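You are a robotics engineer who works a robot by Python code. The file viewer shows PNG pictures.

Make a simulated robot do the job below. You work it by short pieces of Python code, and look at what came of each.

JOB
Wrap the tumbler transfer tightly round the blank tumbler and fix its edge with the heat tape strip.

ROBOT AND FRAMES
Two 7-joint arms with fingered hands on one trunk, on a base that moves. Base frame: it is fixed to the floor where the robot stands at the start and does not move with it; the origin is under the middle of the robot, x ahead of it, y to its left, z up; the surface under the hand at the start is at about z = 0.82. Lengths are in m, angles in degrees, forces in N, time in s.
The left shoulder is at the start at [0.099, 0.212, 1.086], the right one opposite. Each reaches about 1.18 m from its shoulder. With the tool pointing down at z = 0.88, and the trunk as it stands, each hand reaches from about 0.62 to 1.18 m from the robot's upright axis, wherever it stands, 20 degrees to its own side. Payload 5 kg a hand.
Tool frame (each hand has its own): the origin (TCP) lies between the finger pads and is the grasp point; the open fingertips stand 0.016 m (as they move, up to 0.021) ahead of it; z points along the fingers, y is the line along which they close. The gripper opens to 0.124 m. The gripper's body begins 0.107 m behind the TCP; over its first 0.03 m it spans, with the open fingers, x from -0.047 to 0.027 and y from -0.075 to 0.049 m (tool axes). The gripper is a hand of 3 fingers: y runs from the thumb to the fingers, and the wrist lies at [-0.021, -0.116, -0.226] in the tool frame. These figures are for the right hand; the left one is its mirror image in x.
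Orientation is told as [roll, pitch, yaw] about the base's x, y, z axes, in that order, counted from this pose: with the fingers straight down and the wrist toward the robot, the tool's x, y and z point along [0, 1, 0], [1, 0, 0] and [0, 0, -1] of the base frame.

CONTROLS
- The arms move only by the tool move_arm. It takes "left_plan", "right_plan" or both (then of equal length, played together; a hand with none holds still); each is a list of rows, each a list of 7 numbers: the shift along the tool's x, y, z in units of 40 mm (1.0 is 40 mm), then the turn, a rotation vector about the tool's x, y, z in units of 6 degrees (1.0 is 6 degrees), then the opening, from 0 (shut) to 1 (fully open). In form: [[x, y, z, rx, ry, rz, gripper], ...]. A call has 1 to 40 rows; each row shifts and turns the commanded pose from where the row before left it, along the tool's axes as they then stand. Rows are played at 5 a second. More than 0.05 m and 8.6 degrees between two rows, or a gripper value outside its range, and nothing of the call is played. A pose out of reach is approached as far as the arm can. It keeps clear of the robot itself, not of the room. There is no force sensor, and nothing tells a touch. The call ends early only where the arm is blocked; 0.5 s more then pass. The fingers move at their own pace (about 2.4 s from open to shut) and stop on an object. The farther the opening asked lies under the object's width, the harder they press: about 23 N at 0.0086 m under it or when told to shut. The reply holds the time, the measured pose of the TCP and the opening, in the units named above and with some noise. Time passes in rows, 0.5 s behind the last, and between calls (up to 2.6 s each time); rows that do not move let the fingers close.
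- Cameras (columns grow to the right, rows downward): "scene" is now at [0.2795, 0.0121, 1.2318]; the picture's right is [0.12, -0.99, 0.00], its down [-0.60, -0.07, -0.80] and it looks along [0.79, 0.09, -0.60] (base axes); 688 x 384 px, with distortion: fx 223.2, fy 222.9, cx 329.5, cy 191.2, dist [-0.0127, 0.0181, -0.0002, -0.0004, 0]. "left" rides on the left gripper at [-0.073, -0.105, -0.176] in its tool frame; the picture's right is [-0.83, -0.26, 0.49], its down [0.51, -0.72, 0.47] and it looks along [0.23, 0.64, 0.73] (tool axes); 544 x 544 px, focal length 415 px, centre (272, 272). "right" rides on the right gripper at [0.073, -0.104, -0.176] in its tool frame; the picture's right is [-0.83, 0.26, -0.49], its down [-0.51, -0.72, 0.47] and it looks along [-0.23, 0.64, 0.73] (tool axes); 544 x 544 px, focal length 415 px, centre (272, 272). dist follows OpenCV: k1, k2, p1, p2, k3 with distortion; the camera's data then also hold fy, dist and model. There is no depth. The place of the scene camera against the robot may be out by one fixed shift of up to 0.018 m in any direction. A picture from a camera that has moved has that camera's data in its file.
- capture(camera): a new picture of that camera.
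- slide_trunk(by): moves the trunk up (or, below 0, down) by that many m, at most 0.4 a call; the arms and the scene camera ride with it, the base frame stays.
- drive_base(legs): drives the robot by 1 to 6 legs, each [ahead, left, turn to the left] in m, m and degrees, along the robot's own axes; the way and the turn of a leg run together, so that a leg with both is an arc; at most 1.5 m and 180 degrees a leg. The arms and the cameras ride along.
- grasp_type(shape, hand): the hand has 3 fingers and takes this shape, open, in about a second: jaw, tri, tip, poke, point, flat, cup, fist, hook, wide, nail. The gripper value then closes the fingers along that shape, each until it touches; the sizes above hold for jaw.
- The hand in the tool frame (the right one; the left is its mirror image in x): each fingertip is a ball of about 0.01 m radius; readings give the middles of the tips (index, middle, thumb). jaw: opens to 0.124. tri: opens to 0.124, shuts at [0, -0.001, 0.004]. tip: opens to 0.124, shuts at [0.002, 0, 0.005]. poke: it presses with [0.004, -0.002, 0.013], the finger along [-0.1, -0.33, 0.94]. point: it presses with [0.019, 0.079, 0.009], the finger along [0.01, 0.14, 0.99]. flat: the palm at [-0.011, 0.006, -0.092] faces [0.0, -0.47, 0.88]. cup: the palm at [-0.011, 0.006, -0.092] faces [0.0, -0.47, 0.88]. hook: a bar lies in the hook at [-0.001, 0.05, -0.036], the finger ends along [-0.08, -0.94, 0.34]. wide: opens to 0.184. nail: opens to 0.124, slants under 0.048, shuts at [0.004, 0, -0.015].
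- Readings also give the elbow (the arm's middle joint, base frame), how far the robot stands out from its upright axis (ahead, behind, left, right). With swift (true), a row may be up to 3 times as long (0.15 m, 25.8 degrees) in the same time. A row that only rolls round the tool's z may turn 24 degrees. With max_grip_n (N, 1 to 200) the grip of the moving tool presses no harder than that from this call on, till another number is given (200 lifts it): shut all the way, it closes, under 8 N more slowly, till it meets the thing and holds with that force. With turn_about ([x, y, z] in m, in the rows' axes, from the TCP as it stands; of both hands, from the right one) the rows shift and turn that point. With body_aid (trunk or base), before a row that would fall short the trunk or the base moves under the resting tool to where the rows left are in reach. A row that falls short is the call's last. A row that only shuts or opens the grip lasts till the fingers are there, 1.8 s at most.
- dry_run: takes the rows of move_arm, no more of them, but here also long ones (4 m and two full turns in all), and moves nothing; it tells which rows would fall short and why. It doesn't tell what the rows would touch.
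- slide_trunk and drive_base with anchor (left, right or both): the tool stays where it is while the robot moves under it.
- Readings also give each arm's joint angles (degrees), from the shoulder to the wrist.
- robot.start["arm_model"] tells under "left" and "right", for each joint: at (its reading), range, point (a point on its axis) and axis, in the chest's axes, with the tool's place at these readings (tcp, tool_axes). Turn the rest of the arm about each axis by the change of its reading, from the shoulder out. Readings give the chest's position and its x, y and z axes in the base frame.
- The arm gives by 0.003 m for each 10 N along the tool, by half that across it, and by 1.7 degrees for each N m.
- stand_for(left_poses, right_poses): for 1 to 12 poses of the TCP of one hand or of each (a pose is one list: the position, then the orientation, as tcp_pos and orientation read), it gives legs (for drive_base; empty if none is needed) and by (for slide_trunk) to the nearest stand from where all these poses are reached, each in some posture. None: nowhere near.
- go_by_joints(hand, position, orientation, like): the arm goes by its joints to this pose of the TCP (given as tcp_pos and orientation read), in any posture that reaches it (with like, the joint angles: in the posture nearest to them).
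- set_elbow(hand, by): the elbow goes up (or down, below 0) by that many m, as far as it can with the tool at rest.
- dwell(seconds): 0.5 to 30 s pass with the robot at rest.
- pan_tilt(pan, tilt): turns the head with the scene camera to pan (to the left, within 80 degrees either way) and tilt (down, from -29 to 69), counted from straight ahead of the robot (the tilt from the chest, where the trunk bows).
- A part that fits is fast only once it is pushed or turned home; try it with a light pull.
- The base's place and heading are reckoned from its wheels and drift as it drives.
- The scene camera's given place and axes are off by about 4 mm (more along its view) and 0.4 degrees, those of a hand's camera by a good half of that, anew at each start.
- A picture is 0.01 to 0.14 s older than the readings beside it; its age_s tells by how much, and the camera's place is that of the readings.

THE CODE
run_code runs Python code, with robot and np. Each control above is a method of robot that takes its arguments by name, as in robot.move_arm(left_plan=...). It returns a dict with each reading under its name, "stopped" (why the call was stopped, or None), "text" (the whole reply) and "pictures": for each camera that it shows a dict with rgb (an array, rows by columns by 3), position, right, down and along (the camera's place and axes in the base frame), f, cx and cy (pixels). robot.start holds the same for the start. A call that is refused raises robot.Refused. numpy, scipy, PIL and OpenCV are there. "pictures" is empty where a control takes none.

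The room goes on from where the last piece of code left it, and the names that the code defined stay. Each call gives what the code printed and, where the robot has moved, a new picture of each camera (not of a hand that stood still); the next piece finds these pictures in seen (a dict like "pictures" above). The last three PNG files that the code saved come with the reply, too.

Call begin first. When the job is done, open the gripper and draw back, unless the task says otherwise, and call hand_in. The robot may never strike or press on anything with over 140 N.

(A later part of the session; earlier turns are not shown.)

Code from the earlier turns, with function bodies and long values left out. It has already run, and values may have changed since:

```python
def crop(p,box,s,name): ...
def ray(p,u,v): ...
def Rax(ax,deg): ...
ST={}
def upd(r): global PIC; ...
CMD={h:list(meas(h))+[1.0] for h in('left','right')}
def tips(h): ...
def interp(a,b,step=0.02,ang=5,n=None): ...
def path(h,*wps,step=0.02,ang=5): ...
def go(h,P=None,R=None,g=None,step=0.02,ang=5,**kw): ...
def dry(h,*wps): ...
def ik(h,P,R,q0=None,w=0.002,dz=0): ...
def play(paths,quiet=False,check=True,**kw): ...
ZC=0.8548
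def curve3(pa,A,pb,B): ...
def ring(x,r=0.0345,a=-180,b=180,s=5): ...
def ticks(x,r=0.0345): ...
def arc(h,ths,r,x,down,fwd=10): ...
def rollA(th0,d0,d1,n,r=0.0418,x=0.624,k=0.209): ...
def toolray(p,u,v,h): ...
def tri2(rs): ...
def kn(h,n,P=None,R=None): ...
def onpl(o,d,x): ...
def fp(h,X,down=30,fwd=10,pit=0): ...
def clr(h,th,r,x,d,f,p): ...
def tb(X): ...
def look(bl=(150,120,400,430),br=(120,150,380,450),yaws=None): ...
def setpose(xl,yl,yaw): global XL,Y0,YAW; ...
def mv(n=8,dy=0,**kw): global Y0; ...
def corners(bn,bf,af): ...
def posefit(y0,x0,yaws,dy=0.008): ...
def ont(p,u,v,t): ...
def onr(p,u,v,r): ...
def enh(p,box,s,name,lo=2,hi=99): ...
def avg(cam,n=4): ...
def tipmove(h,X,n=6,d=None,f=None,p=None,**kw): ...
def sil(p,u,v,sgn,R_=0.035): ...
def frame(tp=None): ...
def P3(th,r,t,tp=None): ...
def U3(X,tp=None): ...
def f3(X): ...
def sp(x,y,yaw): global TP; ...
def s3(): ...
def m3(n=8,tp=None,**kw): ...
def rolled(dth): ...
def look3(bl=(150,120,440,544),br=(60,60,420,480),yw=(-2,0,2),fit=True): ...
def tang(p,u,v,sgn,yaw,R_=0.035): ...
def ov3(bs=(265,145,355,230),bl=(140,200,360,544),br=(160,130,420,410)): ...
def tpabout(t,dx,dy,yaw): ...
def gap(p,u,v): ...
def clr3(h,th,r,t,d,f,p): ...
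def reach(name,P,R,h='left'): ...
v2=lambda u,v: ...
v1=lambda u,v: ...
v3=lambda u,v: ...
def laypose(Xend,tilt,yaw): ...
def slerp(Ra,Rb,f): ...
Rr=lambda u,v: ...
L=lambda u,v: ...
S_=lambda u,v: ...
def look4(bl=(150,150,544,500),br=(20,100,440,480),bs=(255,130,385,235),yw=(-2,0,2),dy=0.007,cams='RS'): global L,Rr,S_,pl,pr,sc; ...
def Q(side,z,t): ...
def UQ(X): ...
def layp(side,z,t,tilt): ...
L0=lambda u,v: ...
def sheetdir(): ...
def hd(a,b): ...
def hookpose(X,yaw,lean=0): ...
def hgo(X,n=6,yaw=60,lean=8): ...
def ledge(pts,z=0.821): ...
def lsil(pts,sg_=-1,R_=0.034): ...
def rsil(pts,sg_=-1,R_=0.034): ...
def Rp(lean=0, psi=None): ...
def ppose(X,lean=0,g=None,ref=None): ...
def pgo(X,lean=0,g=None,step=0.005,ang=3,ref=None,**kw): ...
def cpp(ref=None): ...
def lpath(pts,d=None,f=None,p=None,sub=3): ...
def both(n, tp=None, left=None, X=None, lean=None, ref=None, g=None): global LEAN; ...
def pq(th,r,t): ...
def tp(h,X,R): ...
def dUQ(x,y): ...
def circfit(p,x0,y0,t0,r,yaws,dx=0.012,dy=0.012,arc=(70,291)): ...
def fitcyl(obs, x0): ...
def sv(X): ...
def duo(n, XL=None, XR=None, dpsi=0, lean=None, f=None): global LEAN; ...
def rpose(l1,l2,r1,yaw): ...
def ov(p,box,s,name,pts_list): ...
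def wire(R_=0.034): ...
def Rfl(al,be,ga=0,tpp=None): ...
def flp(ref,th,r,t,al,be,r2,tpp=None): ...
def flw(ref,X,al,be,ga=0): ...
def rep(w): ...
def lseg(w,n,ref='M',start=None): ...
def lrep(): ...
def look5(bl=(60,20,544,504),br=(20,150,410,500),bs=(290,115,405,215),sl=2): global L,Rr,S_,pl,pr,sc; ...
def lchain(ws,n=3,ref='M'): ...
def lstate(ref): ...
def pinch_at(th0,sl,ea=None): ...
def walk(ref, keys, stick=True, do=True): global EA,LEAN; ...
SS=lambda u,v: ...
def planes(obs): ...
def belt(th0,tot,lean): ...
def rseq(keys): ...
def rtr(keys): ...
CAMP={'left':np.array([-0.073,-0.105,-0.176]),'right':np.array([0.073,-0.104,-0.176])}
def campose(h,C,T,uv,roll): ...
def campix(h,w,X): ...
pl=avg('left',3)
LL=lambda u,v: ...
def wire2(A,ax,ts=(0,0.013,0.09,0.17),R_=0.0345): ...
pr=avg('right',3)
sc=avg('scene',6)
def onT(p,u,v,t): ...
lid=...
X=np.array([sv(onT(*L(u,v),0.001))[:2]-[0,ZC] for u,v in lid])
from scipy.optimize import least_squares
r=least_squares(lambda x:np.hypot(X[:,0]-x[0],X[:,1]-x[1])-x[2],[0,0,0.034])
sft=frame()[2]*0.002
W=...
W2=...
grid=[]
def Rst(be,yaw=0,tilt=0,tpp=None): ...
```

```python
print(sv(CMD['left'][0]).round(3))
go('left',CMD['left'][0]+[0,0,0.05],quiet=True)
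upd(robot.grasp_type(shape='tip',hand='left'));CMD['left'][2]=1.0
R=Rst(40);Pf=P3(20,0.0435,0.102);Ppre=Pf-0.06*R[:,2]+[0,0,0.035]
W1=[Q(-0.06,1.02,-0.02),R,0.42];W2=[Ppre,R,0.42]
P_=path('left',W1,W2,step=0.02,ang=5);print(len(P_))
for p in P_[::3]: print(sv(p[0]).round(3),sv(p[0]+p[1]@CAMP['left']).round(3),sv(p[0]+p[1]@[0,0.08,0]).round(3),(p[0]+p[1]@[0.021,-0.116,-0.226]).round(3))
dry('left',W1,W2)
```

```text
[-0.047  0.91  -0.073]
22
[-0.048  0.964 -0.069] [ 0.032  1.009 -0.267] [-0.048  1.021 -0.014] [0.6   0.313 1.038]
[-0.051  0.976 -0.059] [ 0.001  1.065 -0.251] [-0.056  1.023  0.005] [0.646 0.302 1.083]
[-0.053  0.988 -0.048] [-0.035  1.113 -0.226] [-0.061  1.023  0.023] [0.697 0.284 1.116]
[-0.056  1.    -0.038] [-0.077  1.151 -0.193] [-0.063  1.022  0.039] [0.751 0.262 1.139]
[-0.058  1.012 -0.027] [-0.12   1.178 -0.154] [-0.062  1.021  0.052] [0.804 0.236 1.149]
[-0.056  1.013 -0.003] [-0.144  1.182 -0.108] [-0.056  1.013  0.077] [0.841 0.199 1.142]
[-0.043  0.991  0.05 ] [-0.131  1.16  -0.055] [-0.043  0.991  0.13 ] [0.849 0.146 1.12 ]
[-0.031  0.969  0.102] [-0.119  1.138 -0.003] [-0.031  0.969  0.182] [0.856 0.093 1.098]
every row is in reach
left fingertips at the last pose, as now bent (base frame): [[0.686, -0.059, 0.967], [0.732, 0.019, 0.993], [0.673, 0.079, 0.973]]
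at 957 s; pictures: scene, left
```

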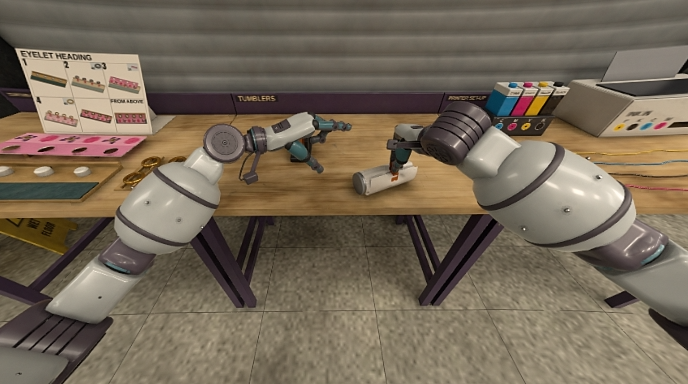

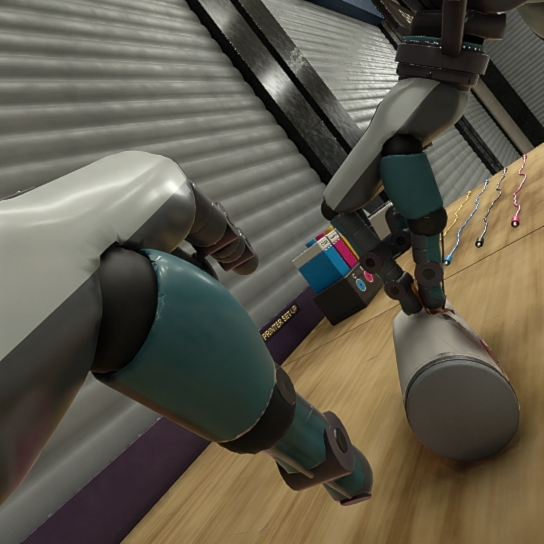

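```python
Ppre=Pf-0.085*R[:,2]+[0,0,0.015]
W1=[Q(-0.075,1.01,-0.02),R,0.42];W2=[Ppre,R,0.42]
play({'left':path('left',W1,W2,step=0.018,ang=4.5)},quiet=True)
print(ST['left_joint angles'],np.array(ST['left_fingertips']).round(4),[sv(x).round(4) for x in tips('left')])
look5(bl=(150,150,544,544), br=(0,180,410,500), bs=(320,110,435,210), sl=3)
```

```text
[111.0, -1.8, -50.1, 29.2, 107.0, -93.0, -20.7] [[-0.0015  0.0354  0.0053]
 [ 0.0128 -0.0043 -0.0558]
 [ 0.0002 -0.0372  0.0039]] [array([-0.0458,  0.9635,  0.1372]), array([-0.1013,  0.9931,  0.0977]), array([-0.048 ,  0.9637,  0.0646])]
at 964 s; pictures: scene, left, a.png, b.png, c.png
```

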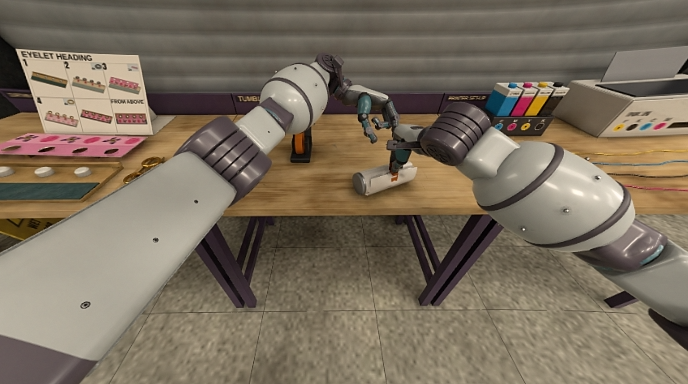

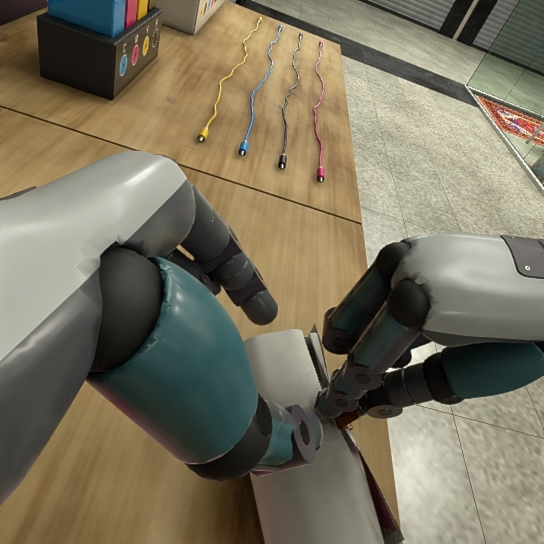

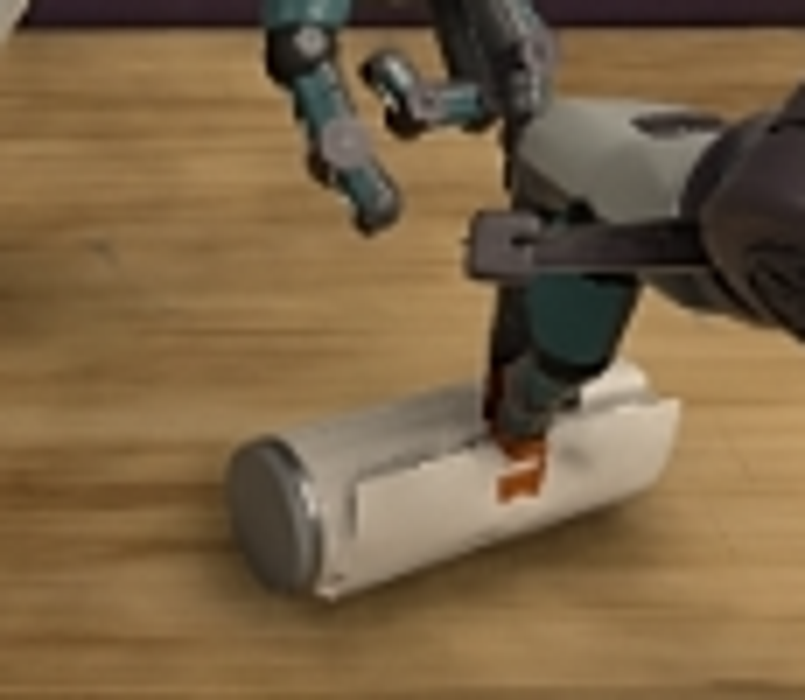

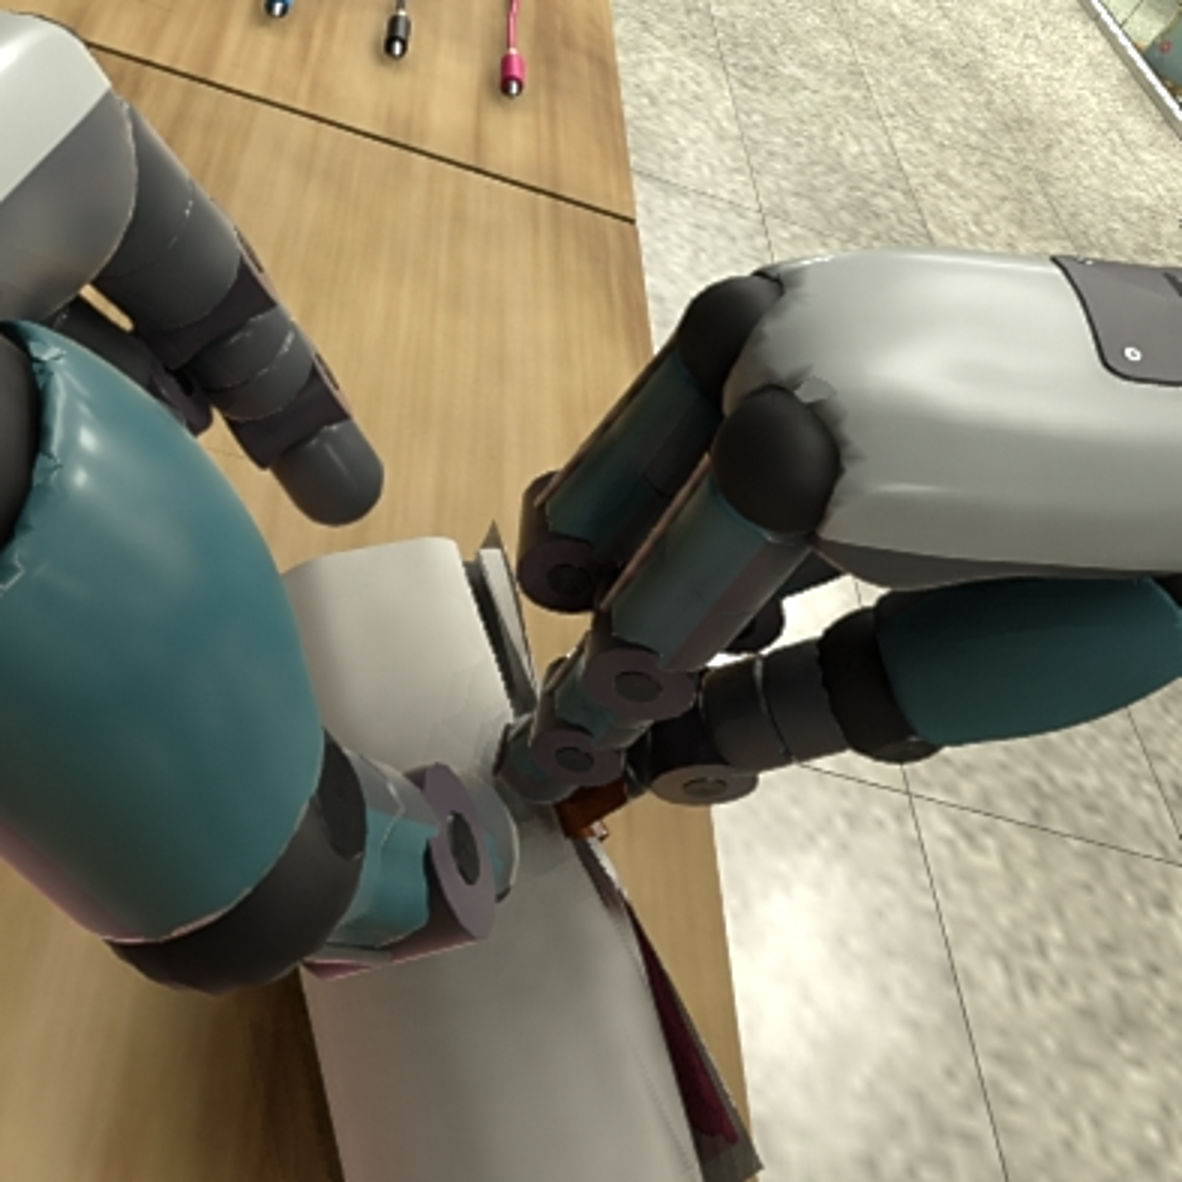

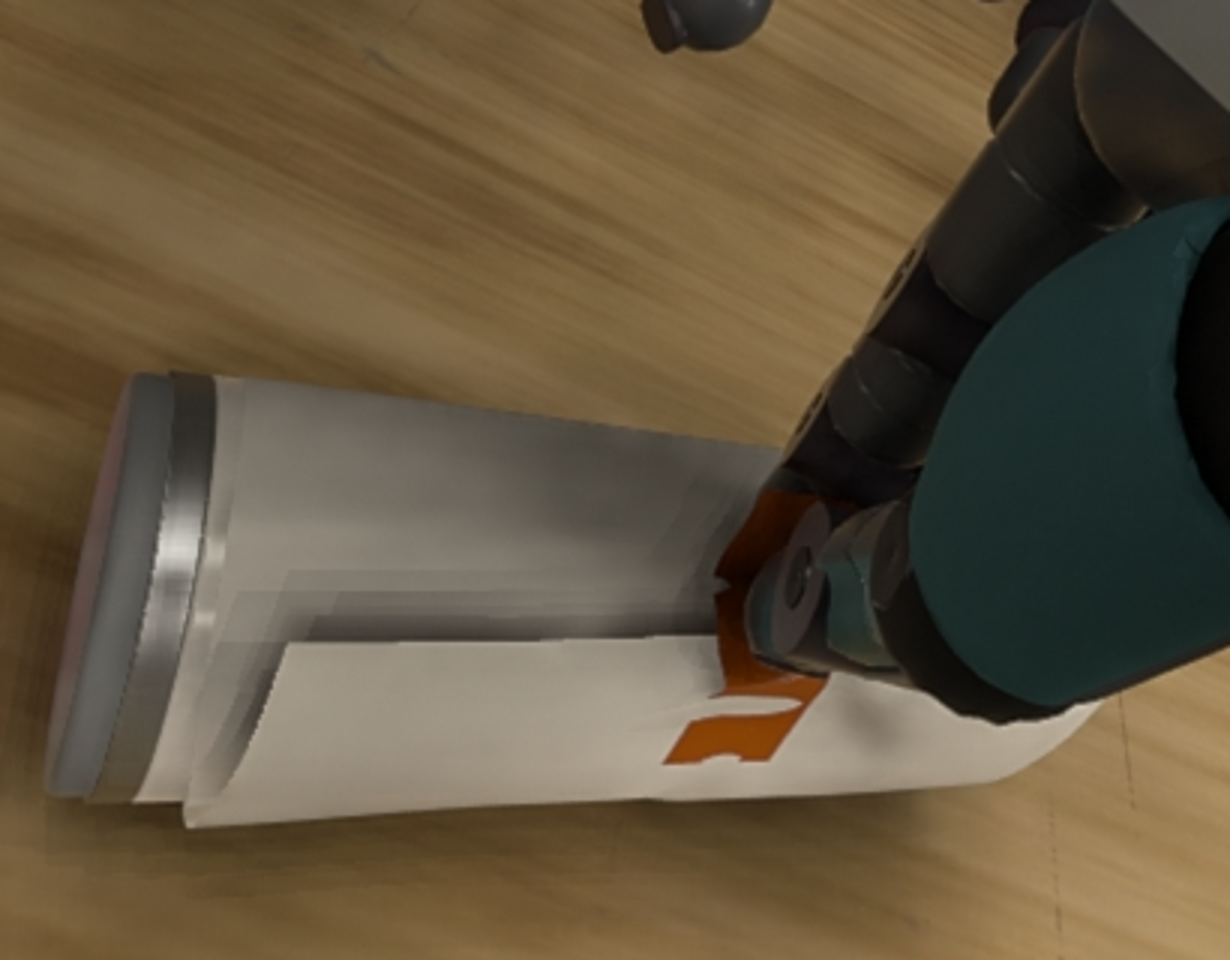

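```python
pl=avg('left',4)
W2=[([P3(a,0.0345,t)+sft for a in range(-90,121,10)],c) for t,c in ((0.10,(255,255,0)),(0.135,(255,0,0)),(0.17,(0,255,0)),(0.185,(0,255,255)))]
W2+=[([P3(a,0.0345,t)+sft for t in (0.02,0.185)],(255,0,255)) for a in (0,20,40)]
bl=(235,310,385,460);ov(pl,bl,8,'b.png',W2);crop(pl,bl,8,'c.png')
L=lambda u,v:(pl,bl[0]+u/8,bl[1]+v/8)
```

```text
at 964 s; pictures: b.png, c.png
```

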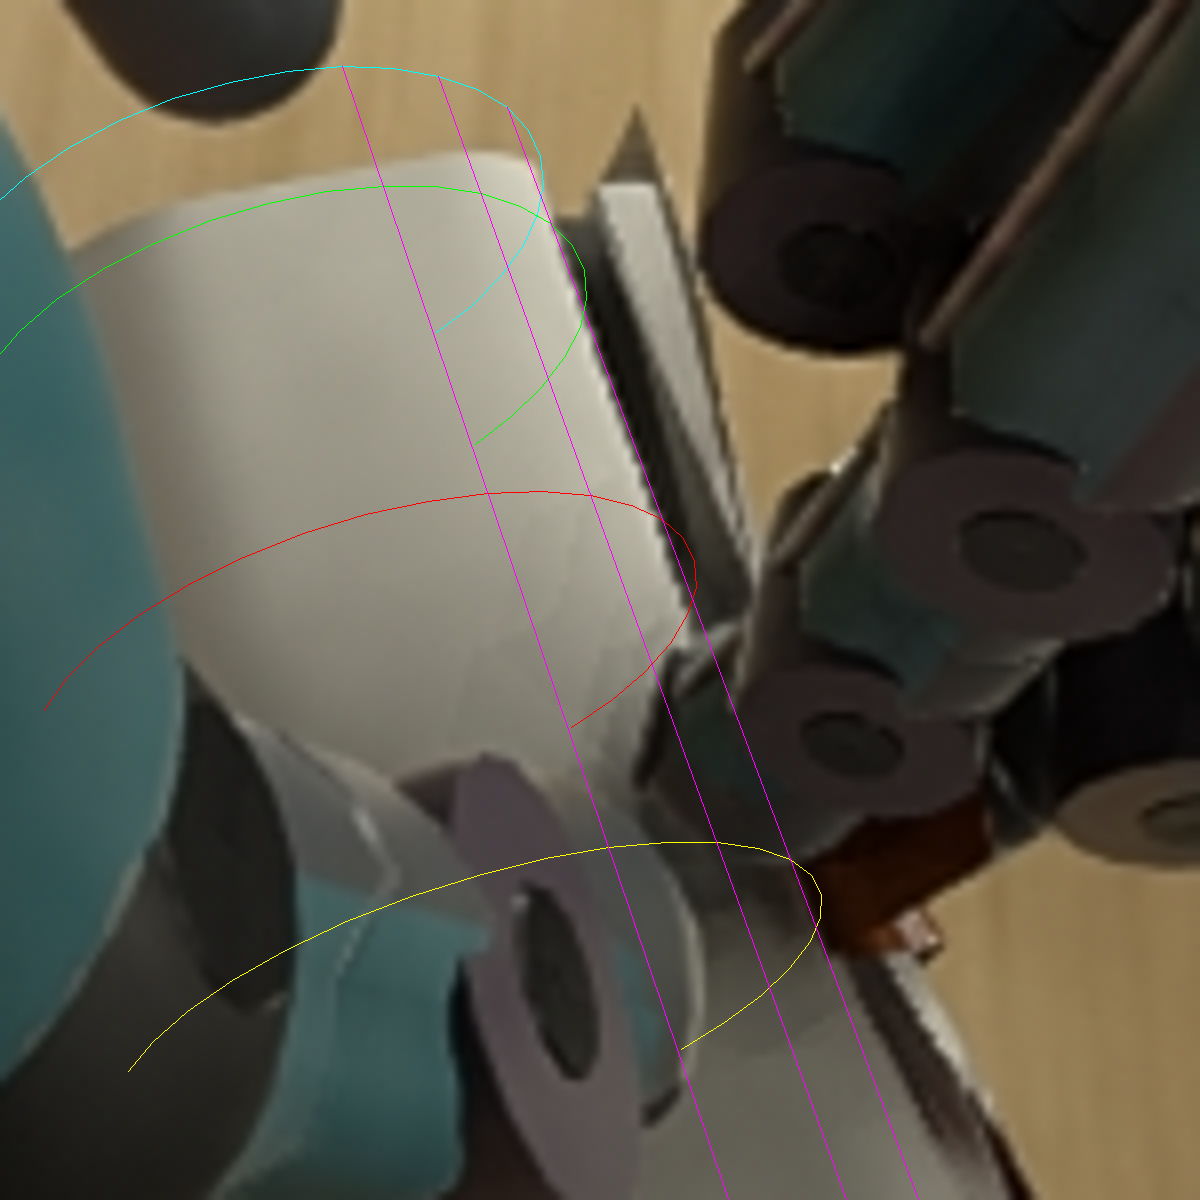

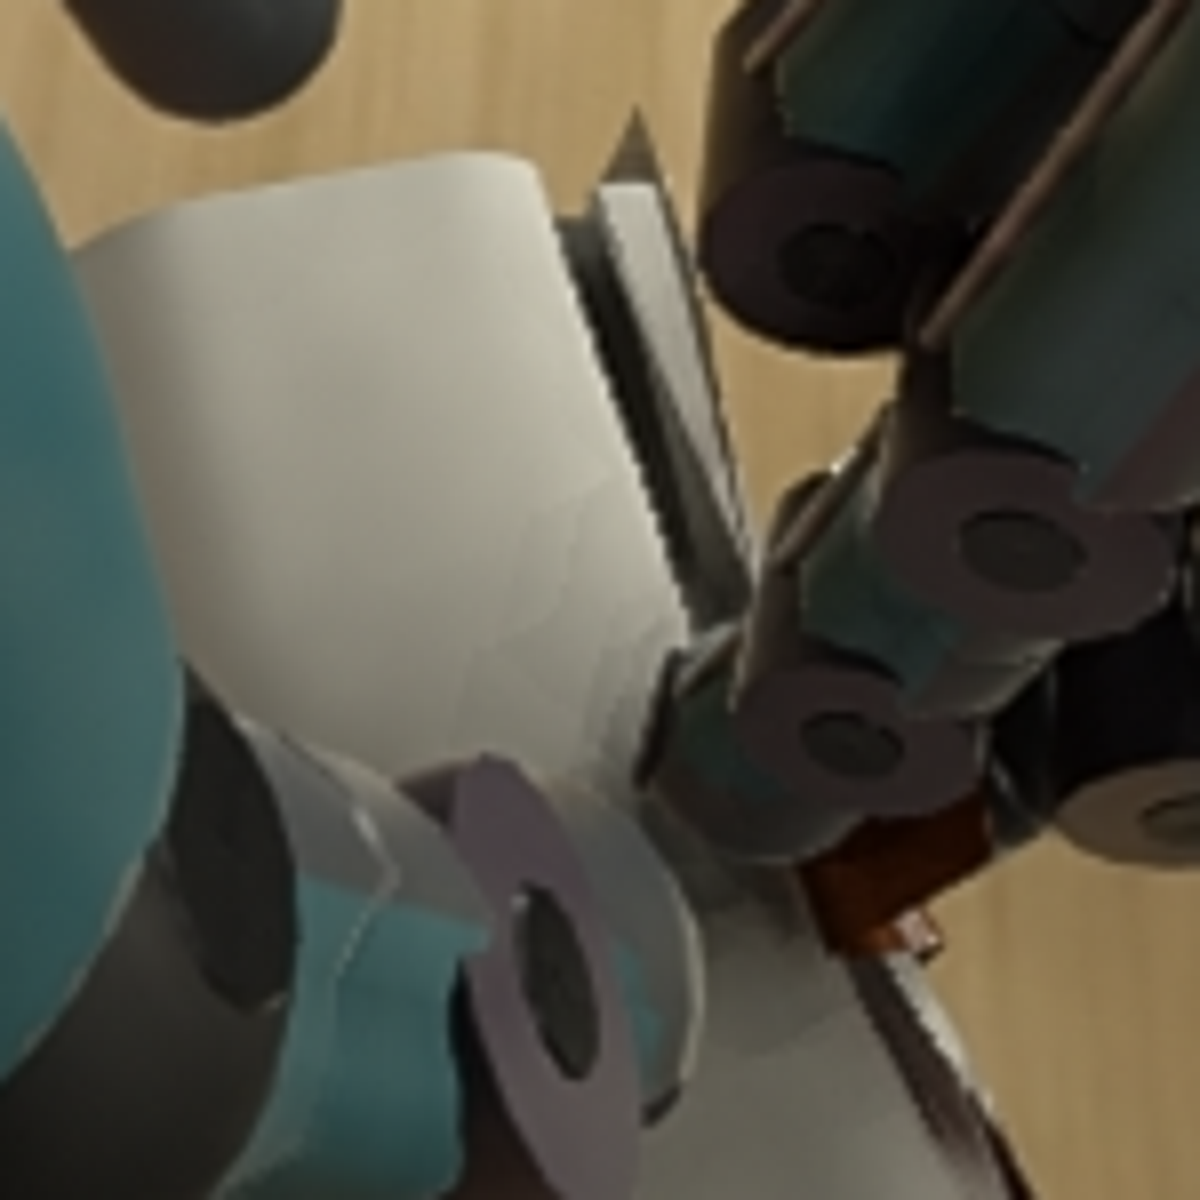

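```python
sp(0.6572,-0.0006,-67.5)
MT=np.array([-0.0007,-0.0009,0.0046]);GO=0.365
def stp(th,r,t=0.1005,be=40,dr=0,dth=0,tpp=None):
    # both tips on one line of the tumbler; dr, dth: far tip minus near tip
    A=P3(th-dth/2,r-dr/2,t-0.0325,tpp);B=P3(th+dth/2,r+dr/2,t+0.0325,tpp);y=(B-A)/np.linalg.norm(B-A)
    z=Rst(be,tpp=tpp)[:,2];z=z-y*(z@y);z/=np.linalg.norm(z);R=np.stack([np.cross(y,z),y,z],1)
    return [(A+B)/2-R@MT,R,GO]
def sseg(keys):
    # keys: (n,dict of targets); keeps the state in SP_
    out=[];S=dict(SP_)
    for n,k in keys:
        S0=dict(S)
        for u in np.linspace(0,1,n+1)[1:]:
            S={q:S0[q]+(k.get(q,S0[q])-S0[q])*u for q in S0};out.append(stp(**S))
    return out,S
def srep():
    tm=tips('left');ft=np.array(ST['left_fingertips']);P,R=CMD['left'][:2]
    for i,k in ((2,'thumb'),(0,'index')):
        print(k,'cmd',f3(P+R@FL0[i]),'meas',f3(tm[i]),'flex',((ft[i]-FL0[i])*1000).round(1))
    print('right',[f3(x) for x in np.array(tips('right'))[[0,2]]],'pinch',(sv(cpp())-[0,ZC,0]).round(4))
SP_=dict(th=5,r=0.052,t=0.1005,be=40,dr=0,dth=0)
w=stp(**SP_);w0=[w[0]-0.03*w[1][:,2],w[1],GO]
play({'left':path('left',w0,step=0.012)+interp(w0,w,0.007,3)},quiet=True)
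FL0=np.array(ST['left_fingertips']);print(FL0,ST['left_joint angles']);srep()
look5(bl=(200,200,500,500), br=(0,180,410,500), bs=(320,110,435,210), sl=4)
```

```text
[[-0.001   0.0327  0.0047]
 [ 0.0138 -0.0043 -0.0577]
 [-0.0005 -0.0326  0.0027]] [101.9, 3.9, -52.1, 48.1, 106.1, -85.9, -12.9]
thumb cmd (3.2, 0.0530, 0.0688) meas (3.5, 0.0528, 0.0699) flex [0. 0. 0.]
index cmd (5.3, 0.0522, 0.1341) meas (5.7, 0.0512, 0.1352) flex [0. 0. 0.]
right ['(13.2, 0.0518, 0.1025)', '(31.9, 0.0530, 0.1010)'] pinch [0.0178 0.0471 0.0999]
at 966 s; pictures: scene, left, a.png, b.png, c.png
```

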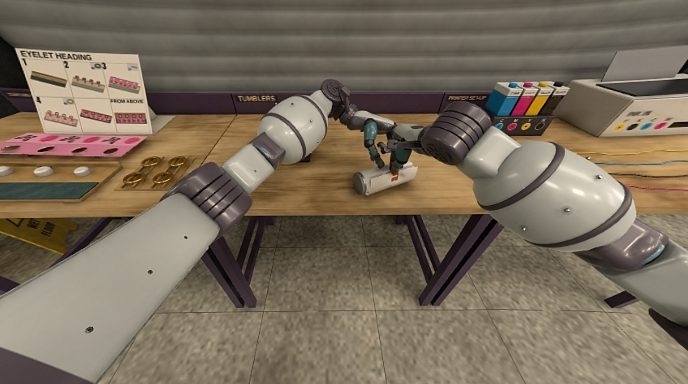

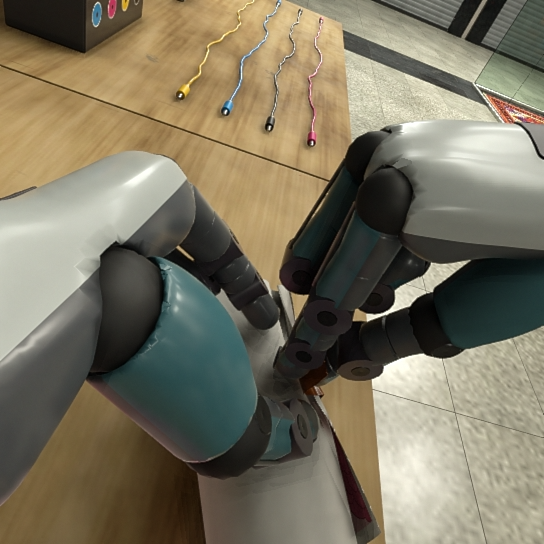

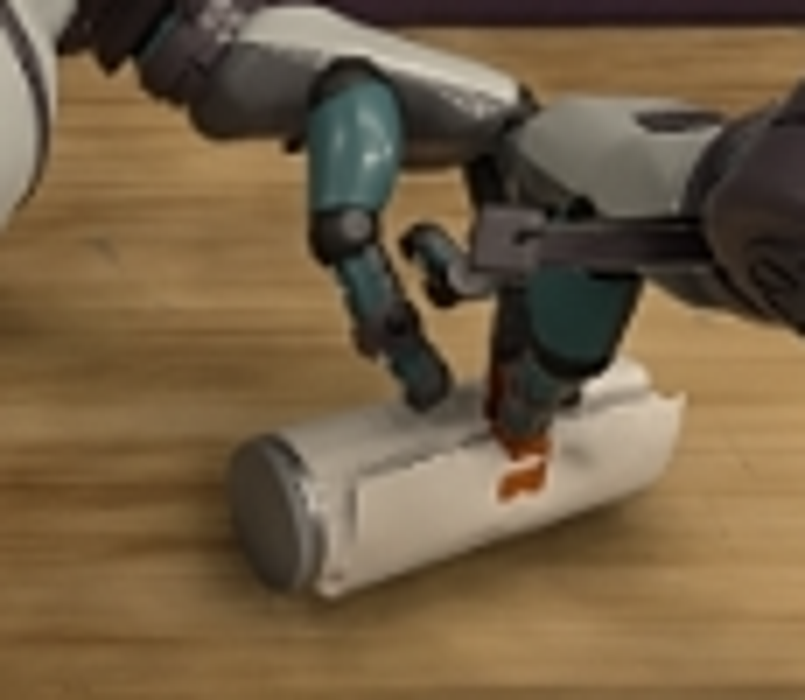

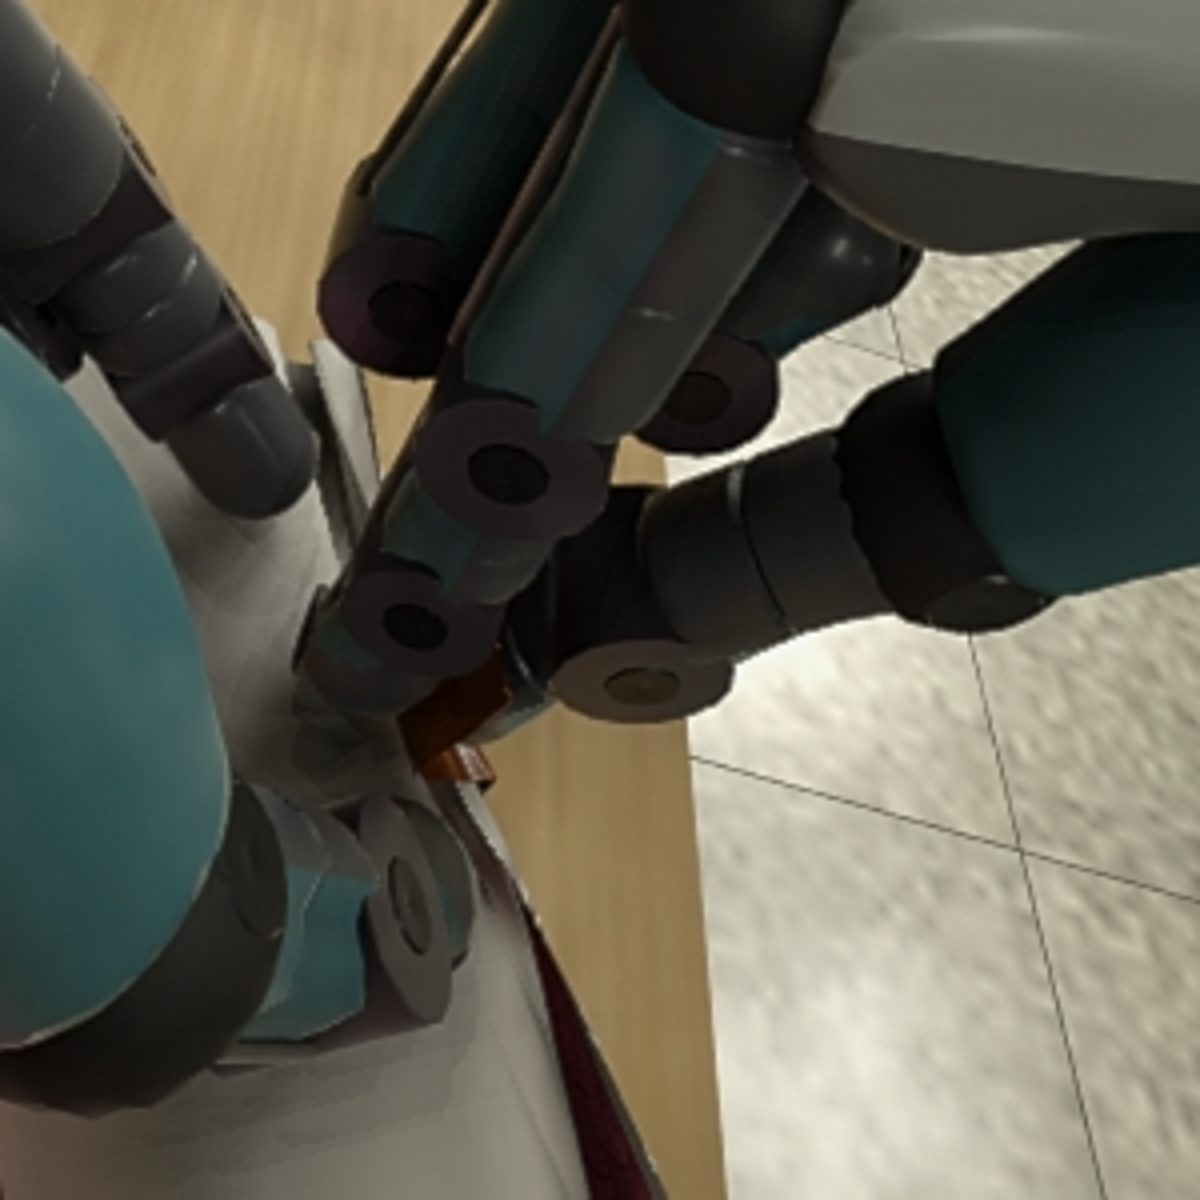

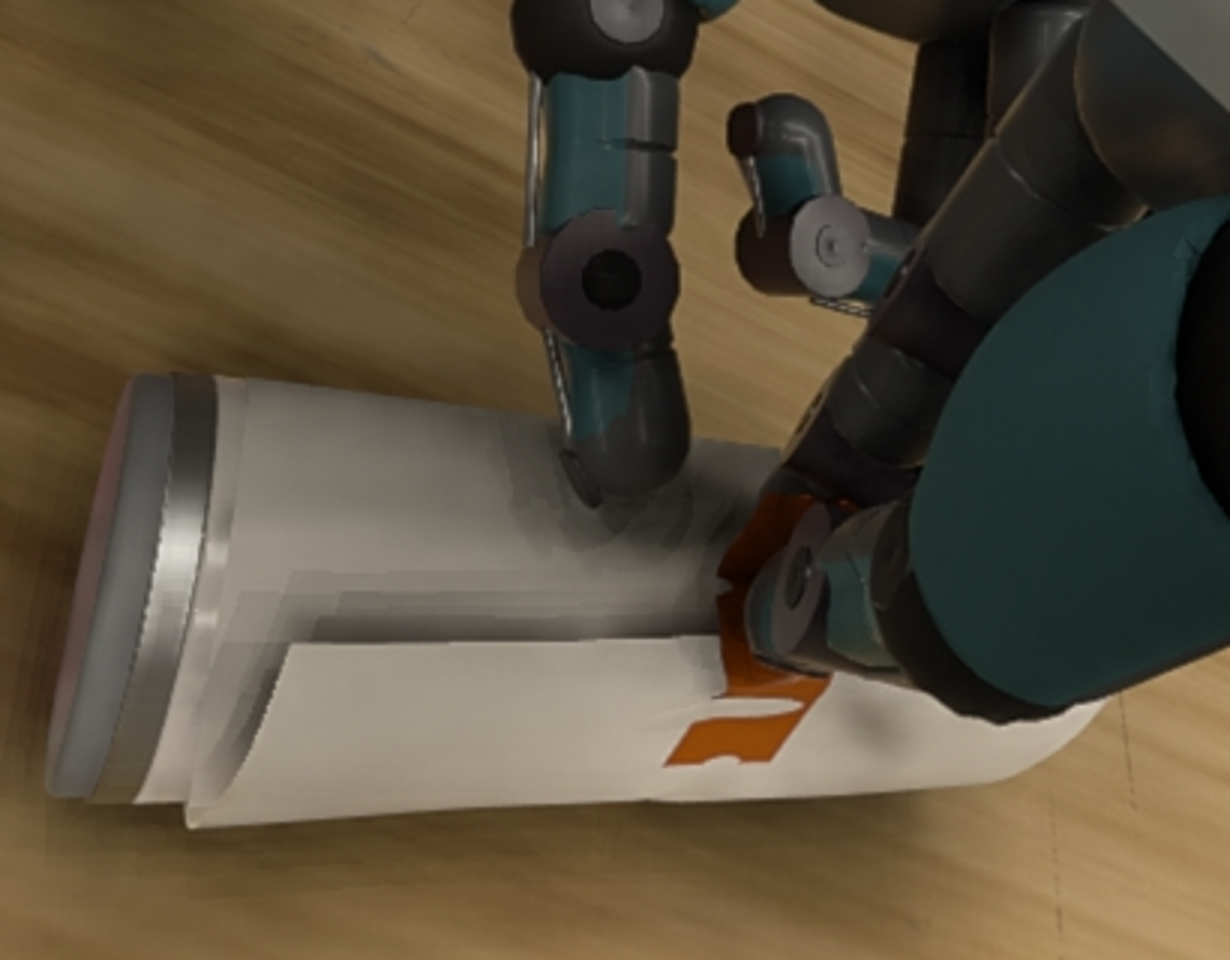

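```python
ps,S=sseg([(3,dict(th=16,r=0.0515,dr=0.0014,dth=-2,t=0.0997)),(4,dict(th=20,r=0.0445))])
play({'left':ps},quiet=True);SP_=S;srep()
look5(bl=(200,200,500,500), br=(0,180,410,500), bs=(320,110,435,210), sl=4)
```

```text
thumb cmd (18.6, 0.0443, 0.0680) meas (16.0, 0.0449, 0.0687) flex [-0.4 -1.   0.9]
index cmd (19.2, 0.0455, 0.1333) meas (15.9, 0.0454, 0.1350) flex [0. 0. 0.]
right ['(13.7, 0.0520, 0.1021)', '(32.3, 0.0533, 0.1007)'] pinch [0.0178 0.0471 0.0999]
at 968 s; pictures: scene, left, a.png, b.png, c.png
```

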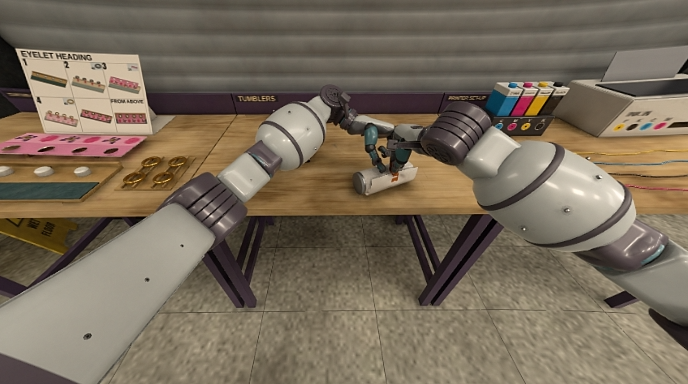

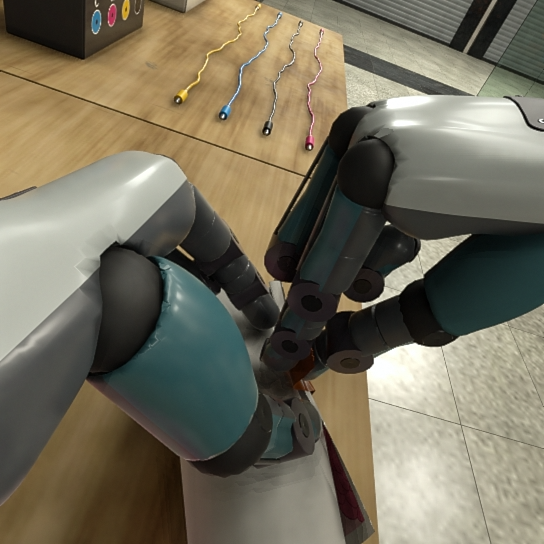

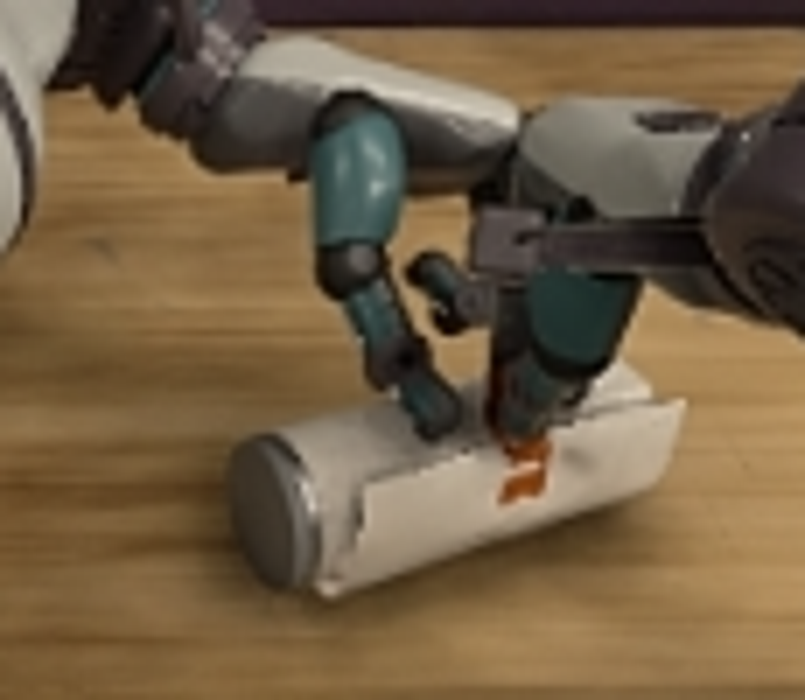

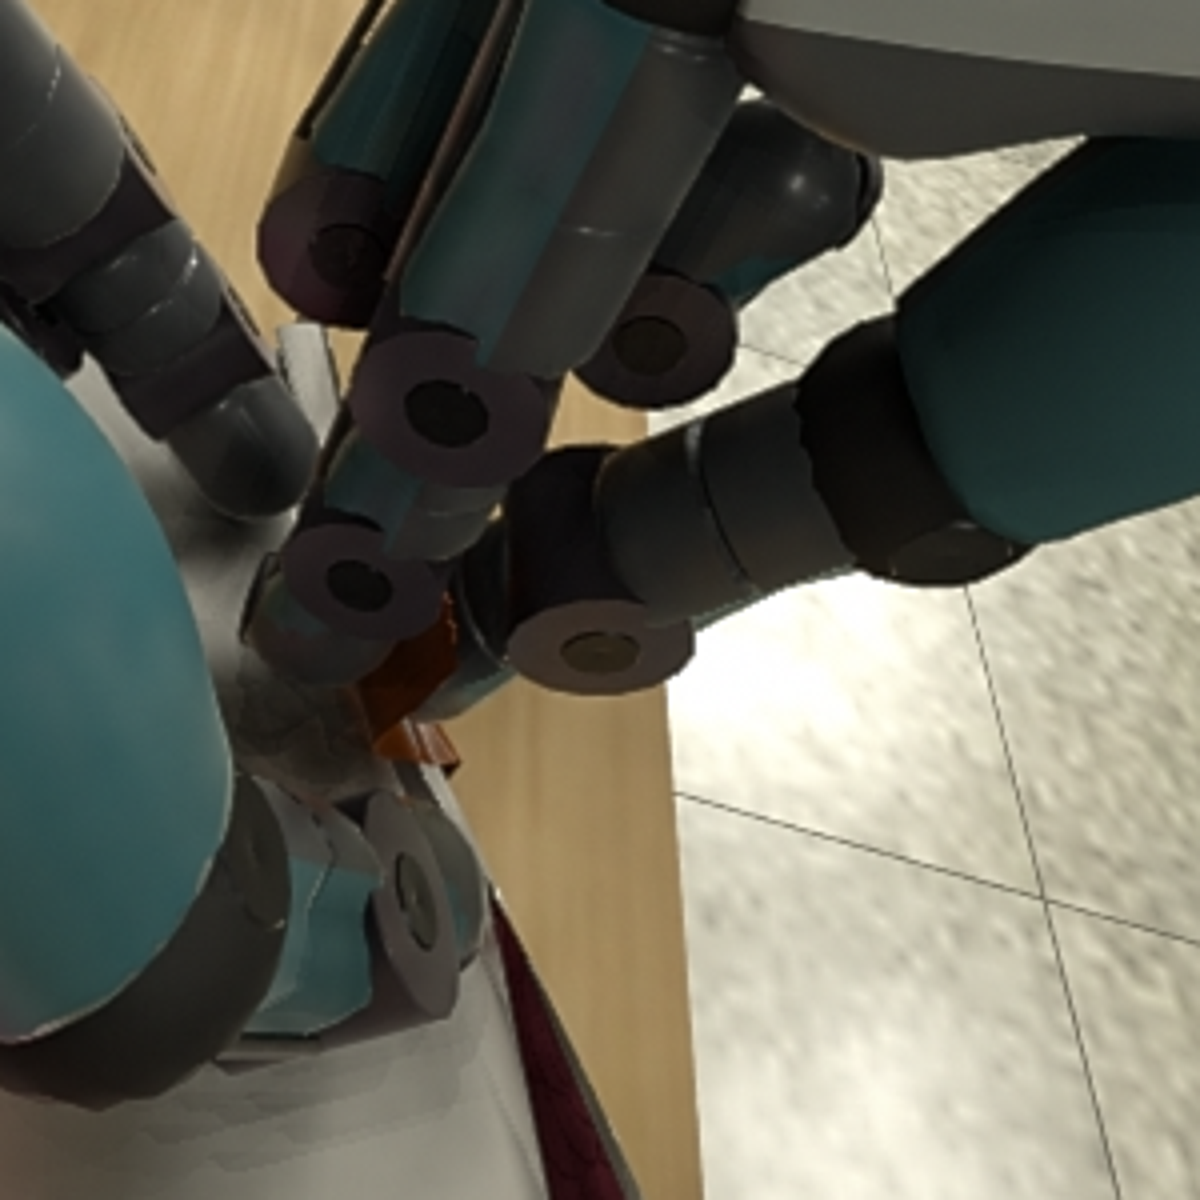

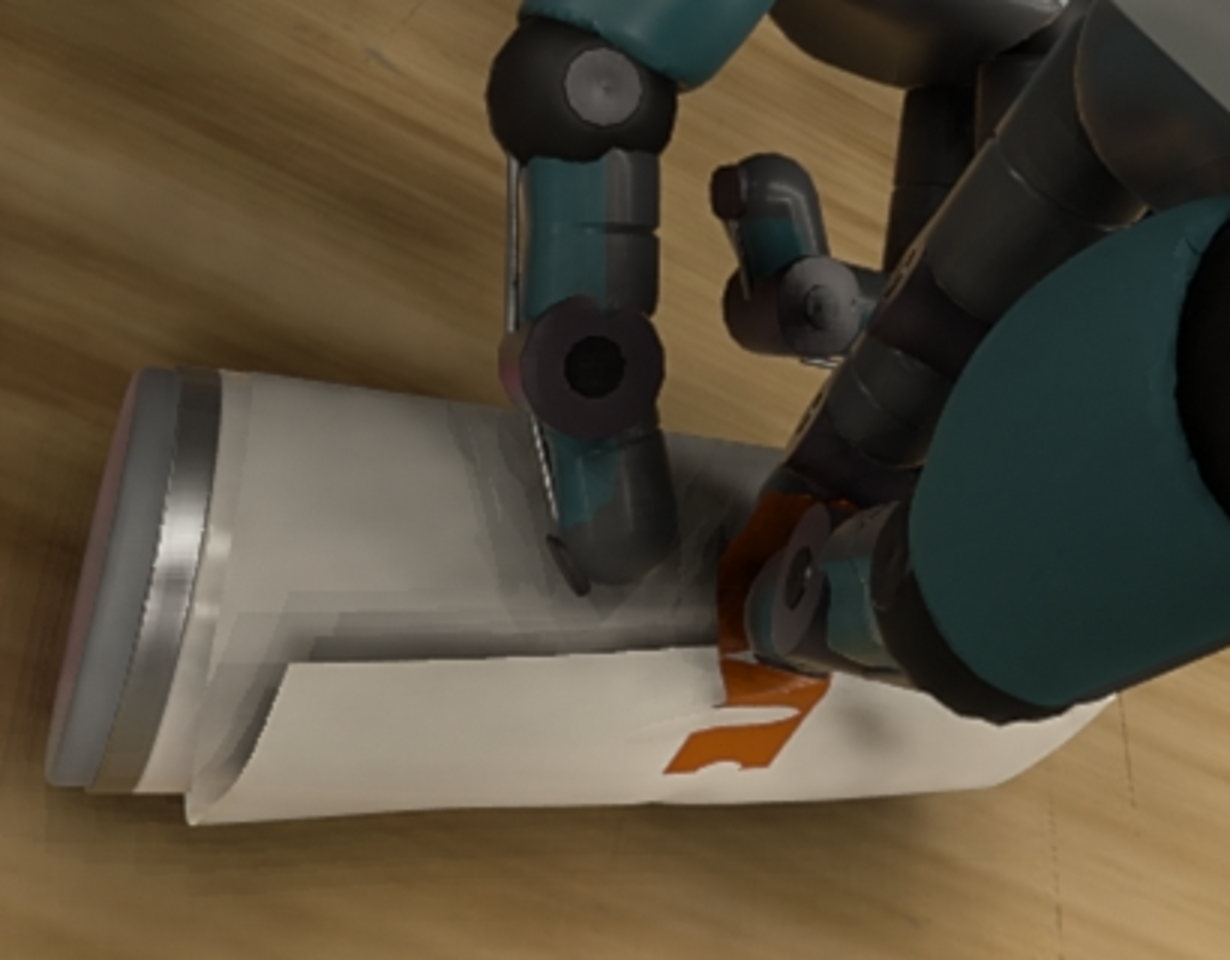

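```python
ps,S=sseg([(3,dict(th=19,r=0.0422,dr=-0.001,dth=-1))])
play({'left':ps},quiet=True);SP_=S;srep()
look5(bl=(260,300,380,460), br=(150,300,330,470), bs=(320,110,435,210), sl=7)
crop(pr,(170,300,330,460),7,'c.png')
```

```text
thumb cmd (17.0, 0.0432, 0.0680) meas (14.7, 0.0447, 0.0695) flex [ 0.9 -0.1  1.1]
index cmd (18.8, 0.0419, 0.1333) meas (15.8, 0.0447, 0.1349) flex [0. 0. 0.]
right ['(13.9, 0.0503, 0.1020)', '(33.1, 0.0518, 0.1006)'] pinch [0.0178 0.0471 0.0999]
at 969 s; pictures: scene, a.png, b.png, c.png
```

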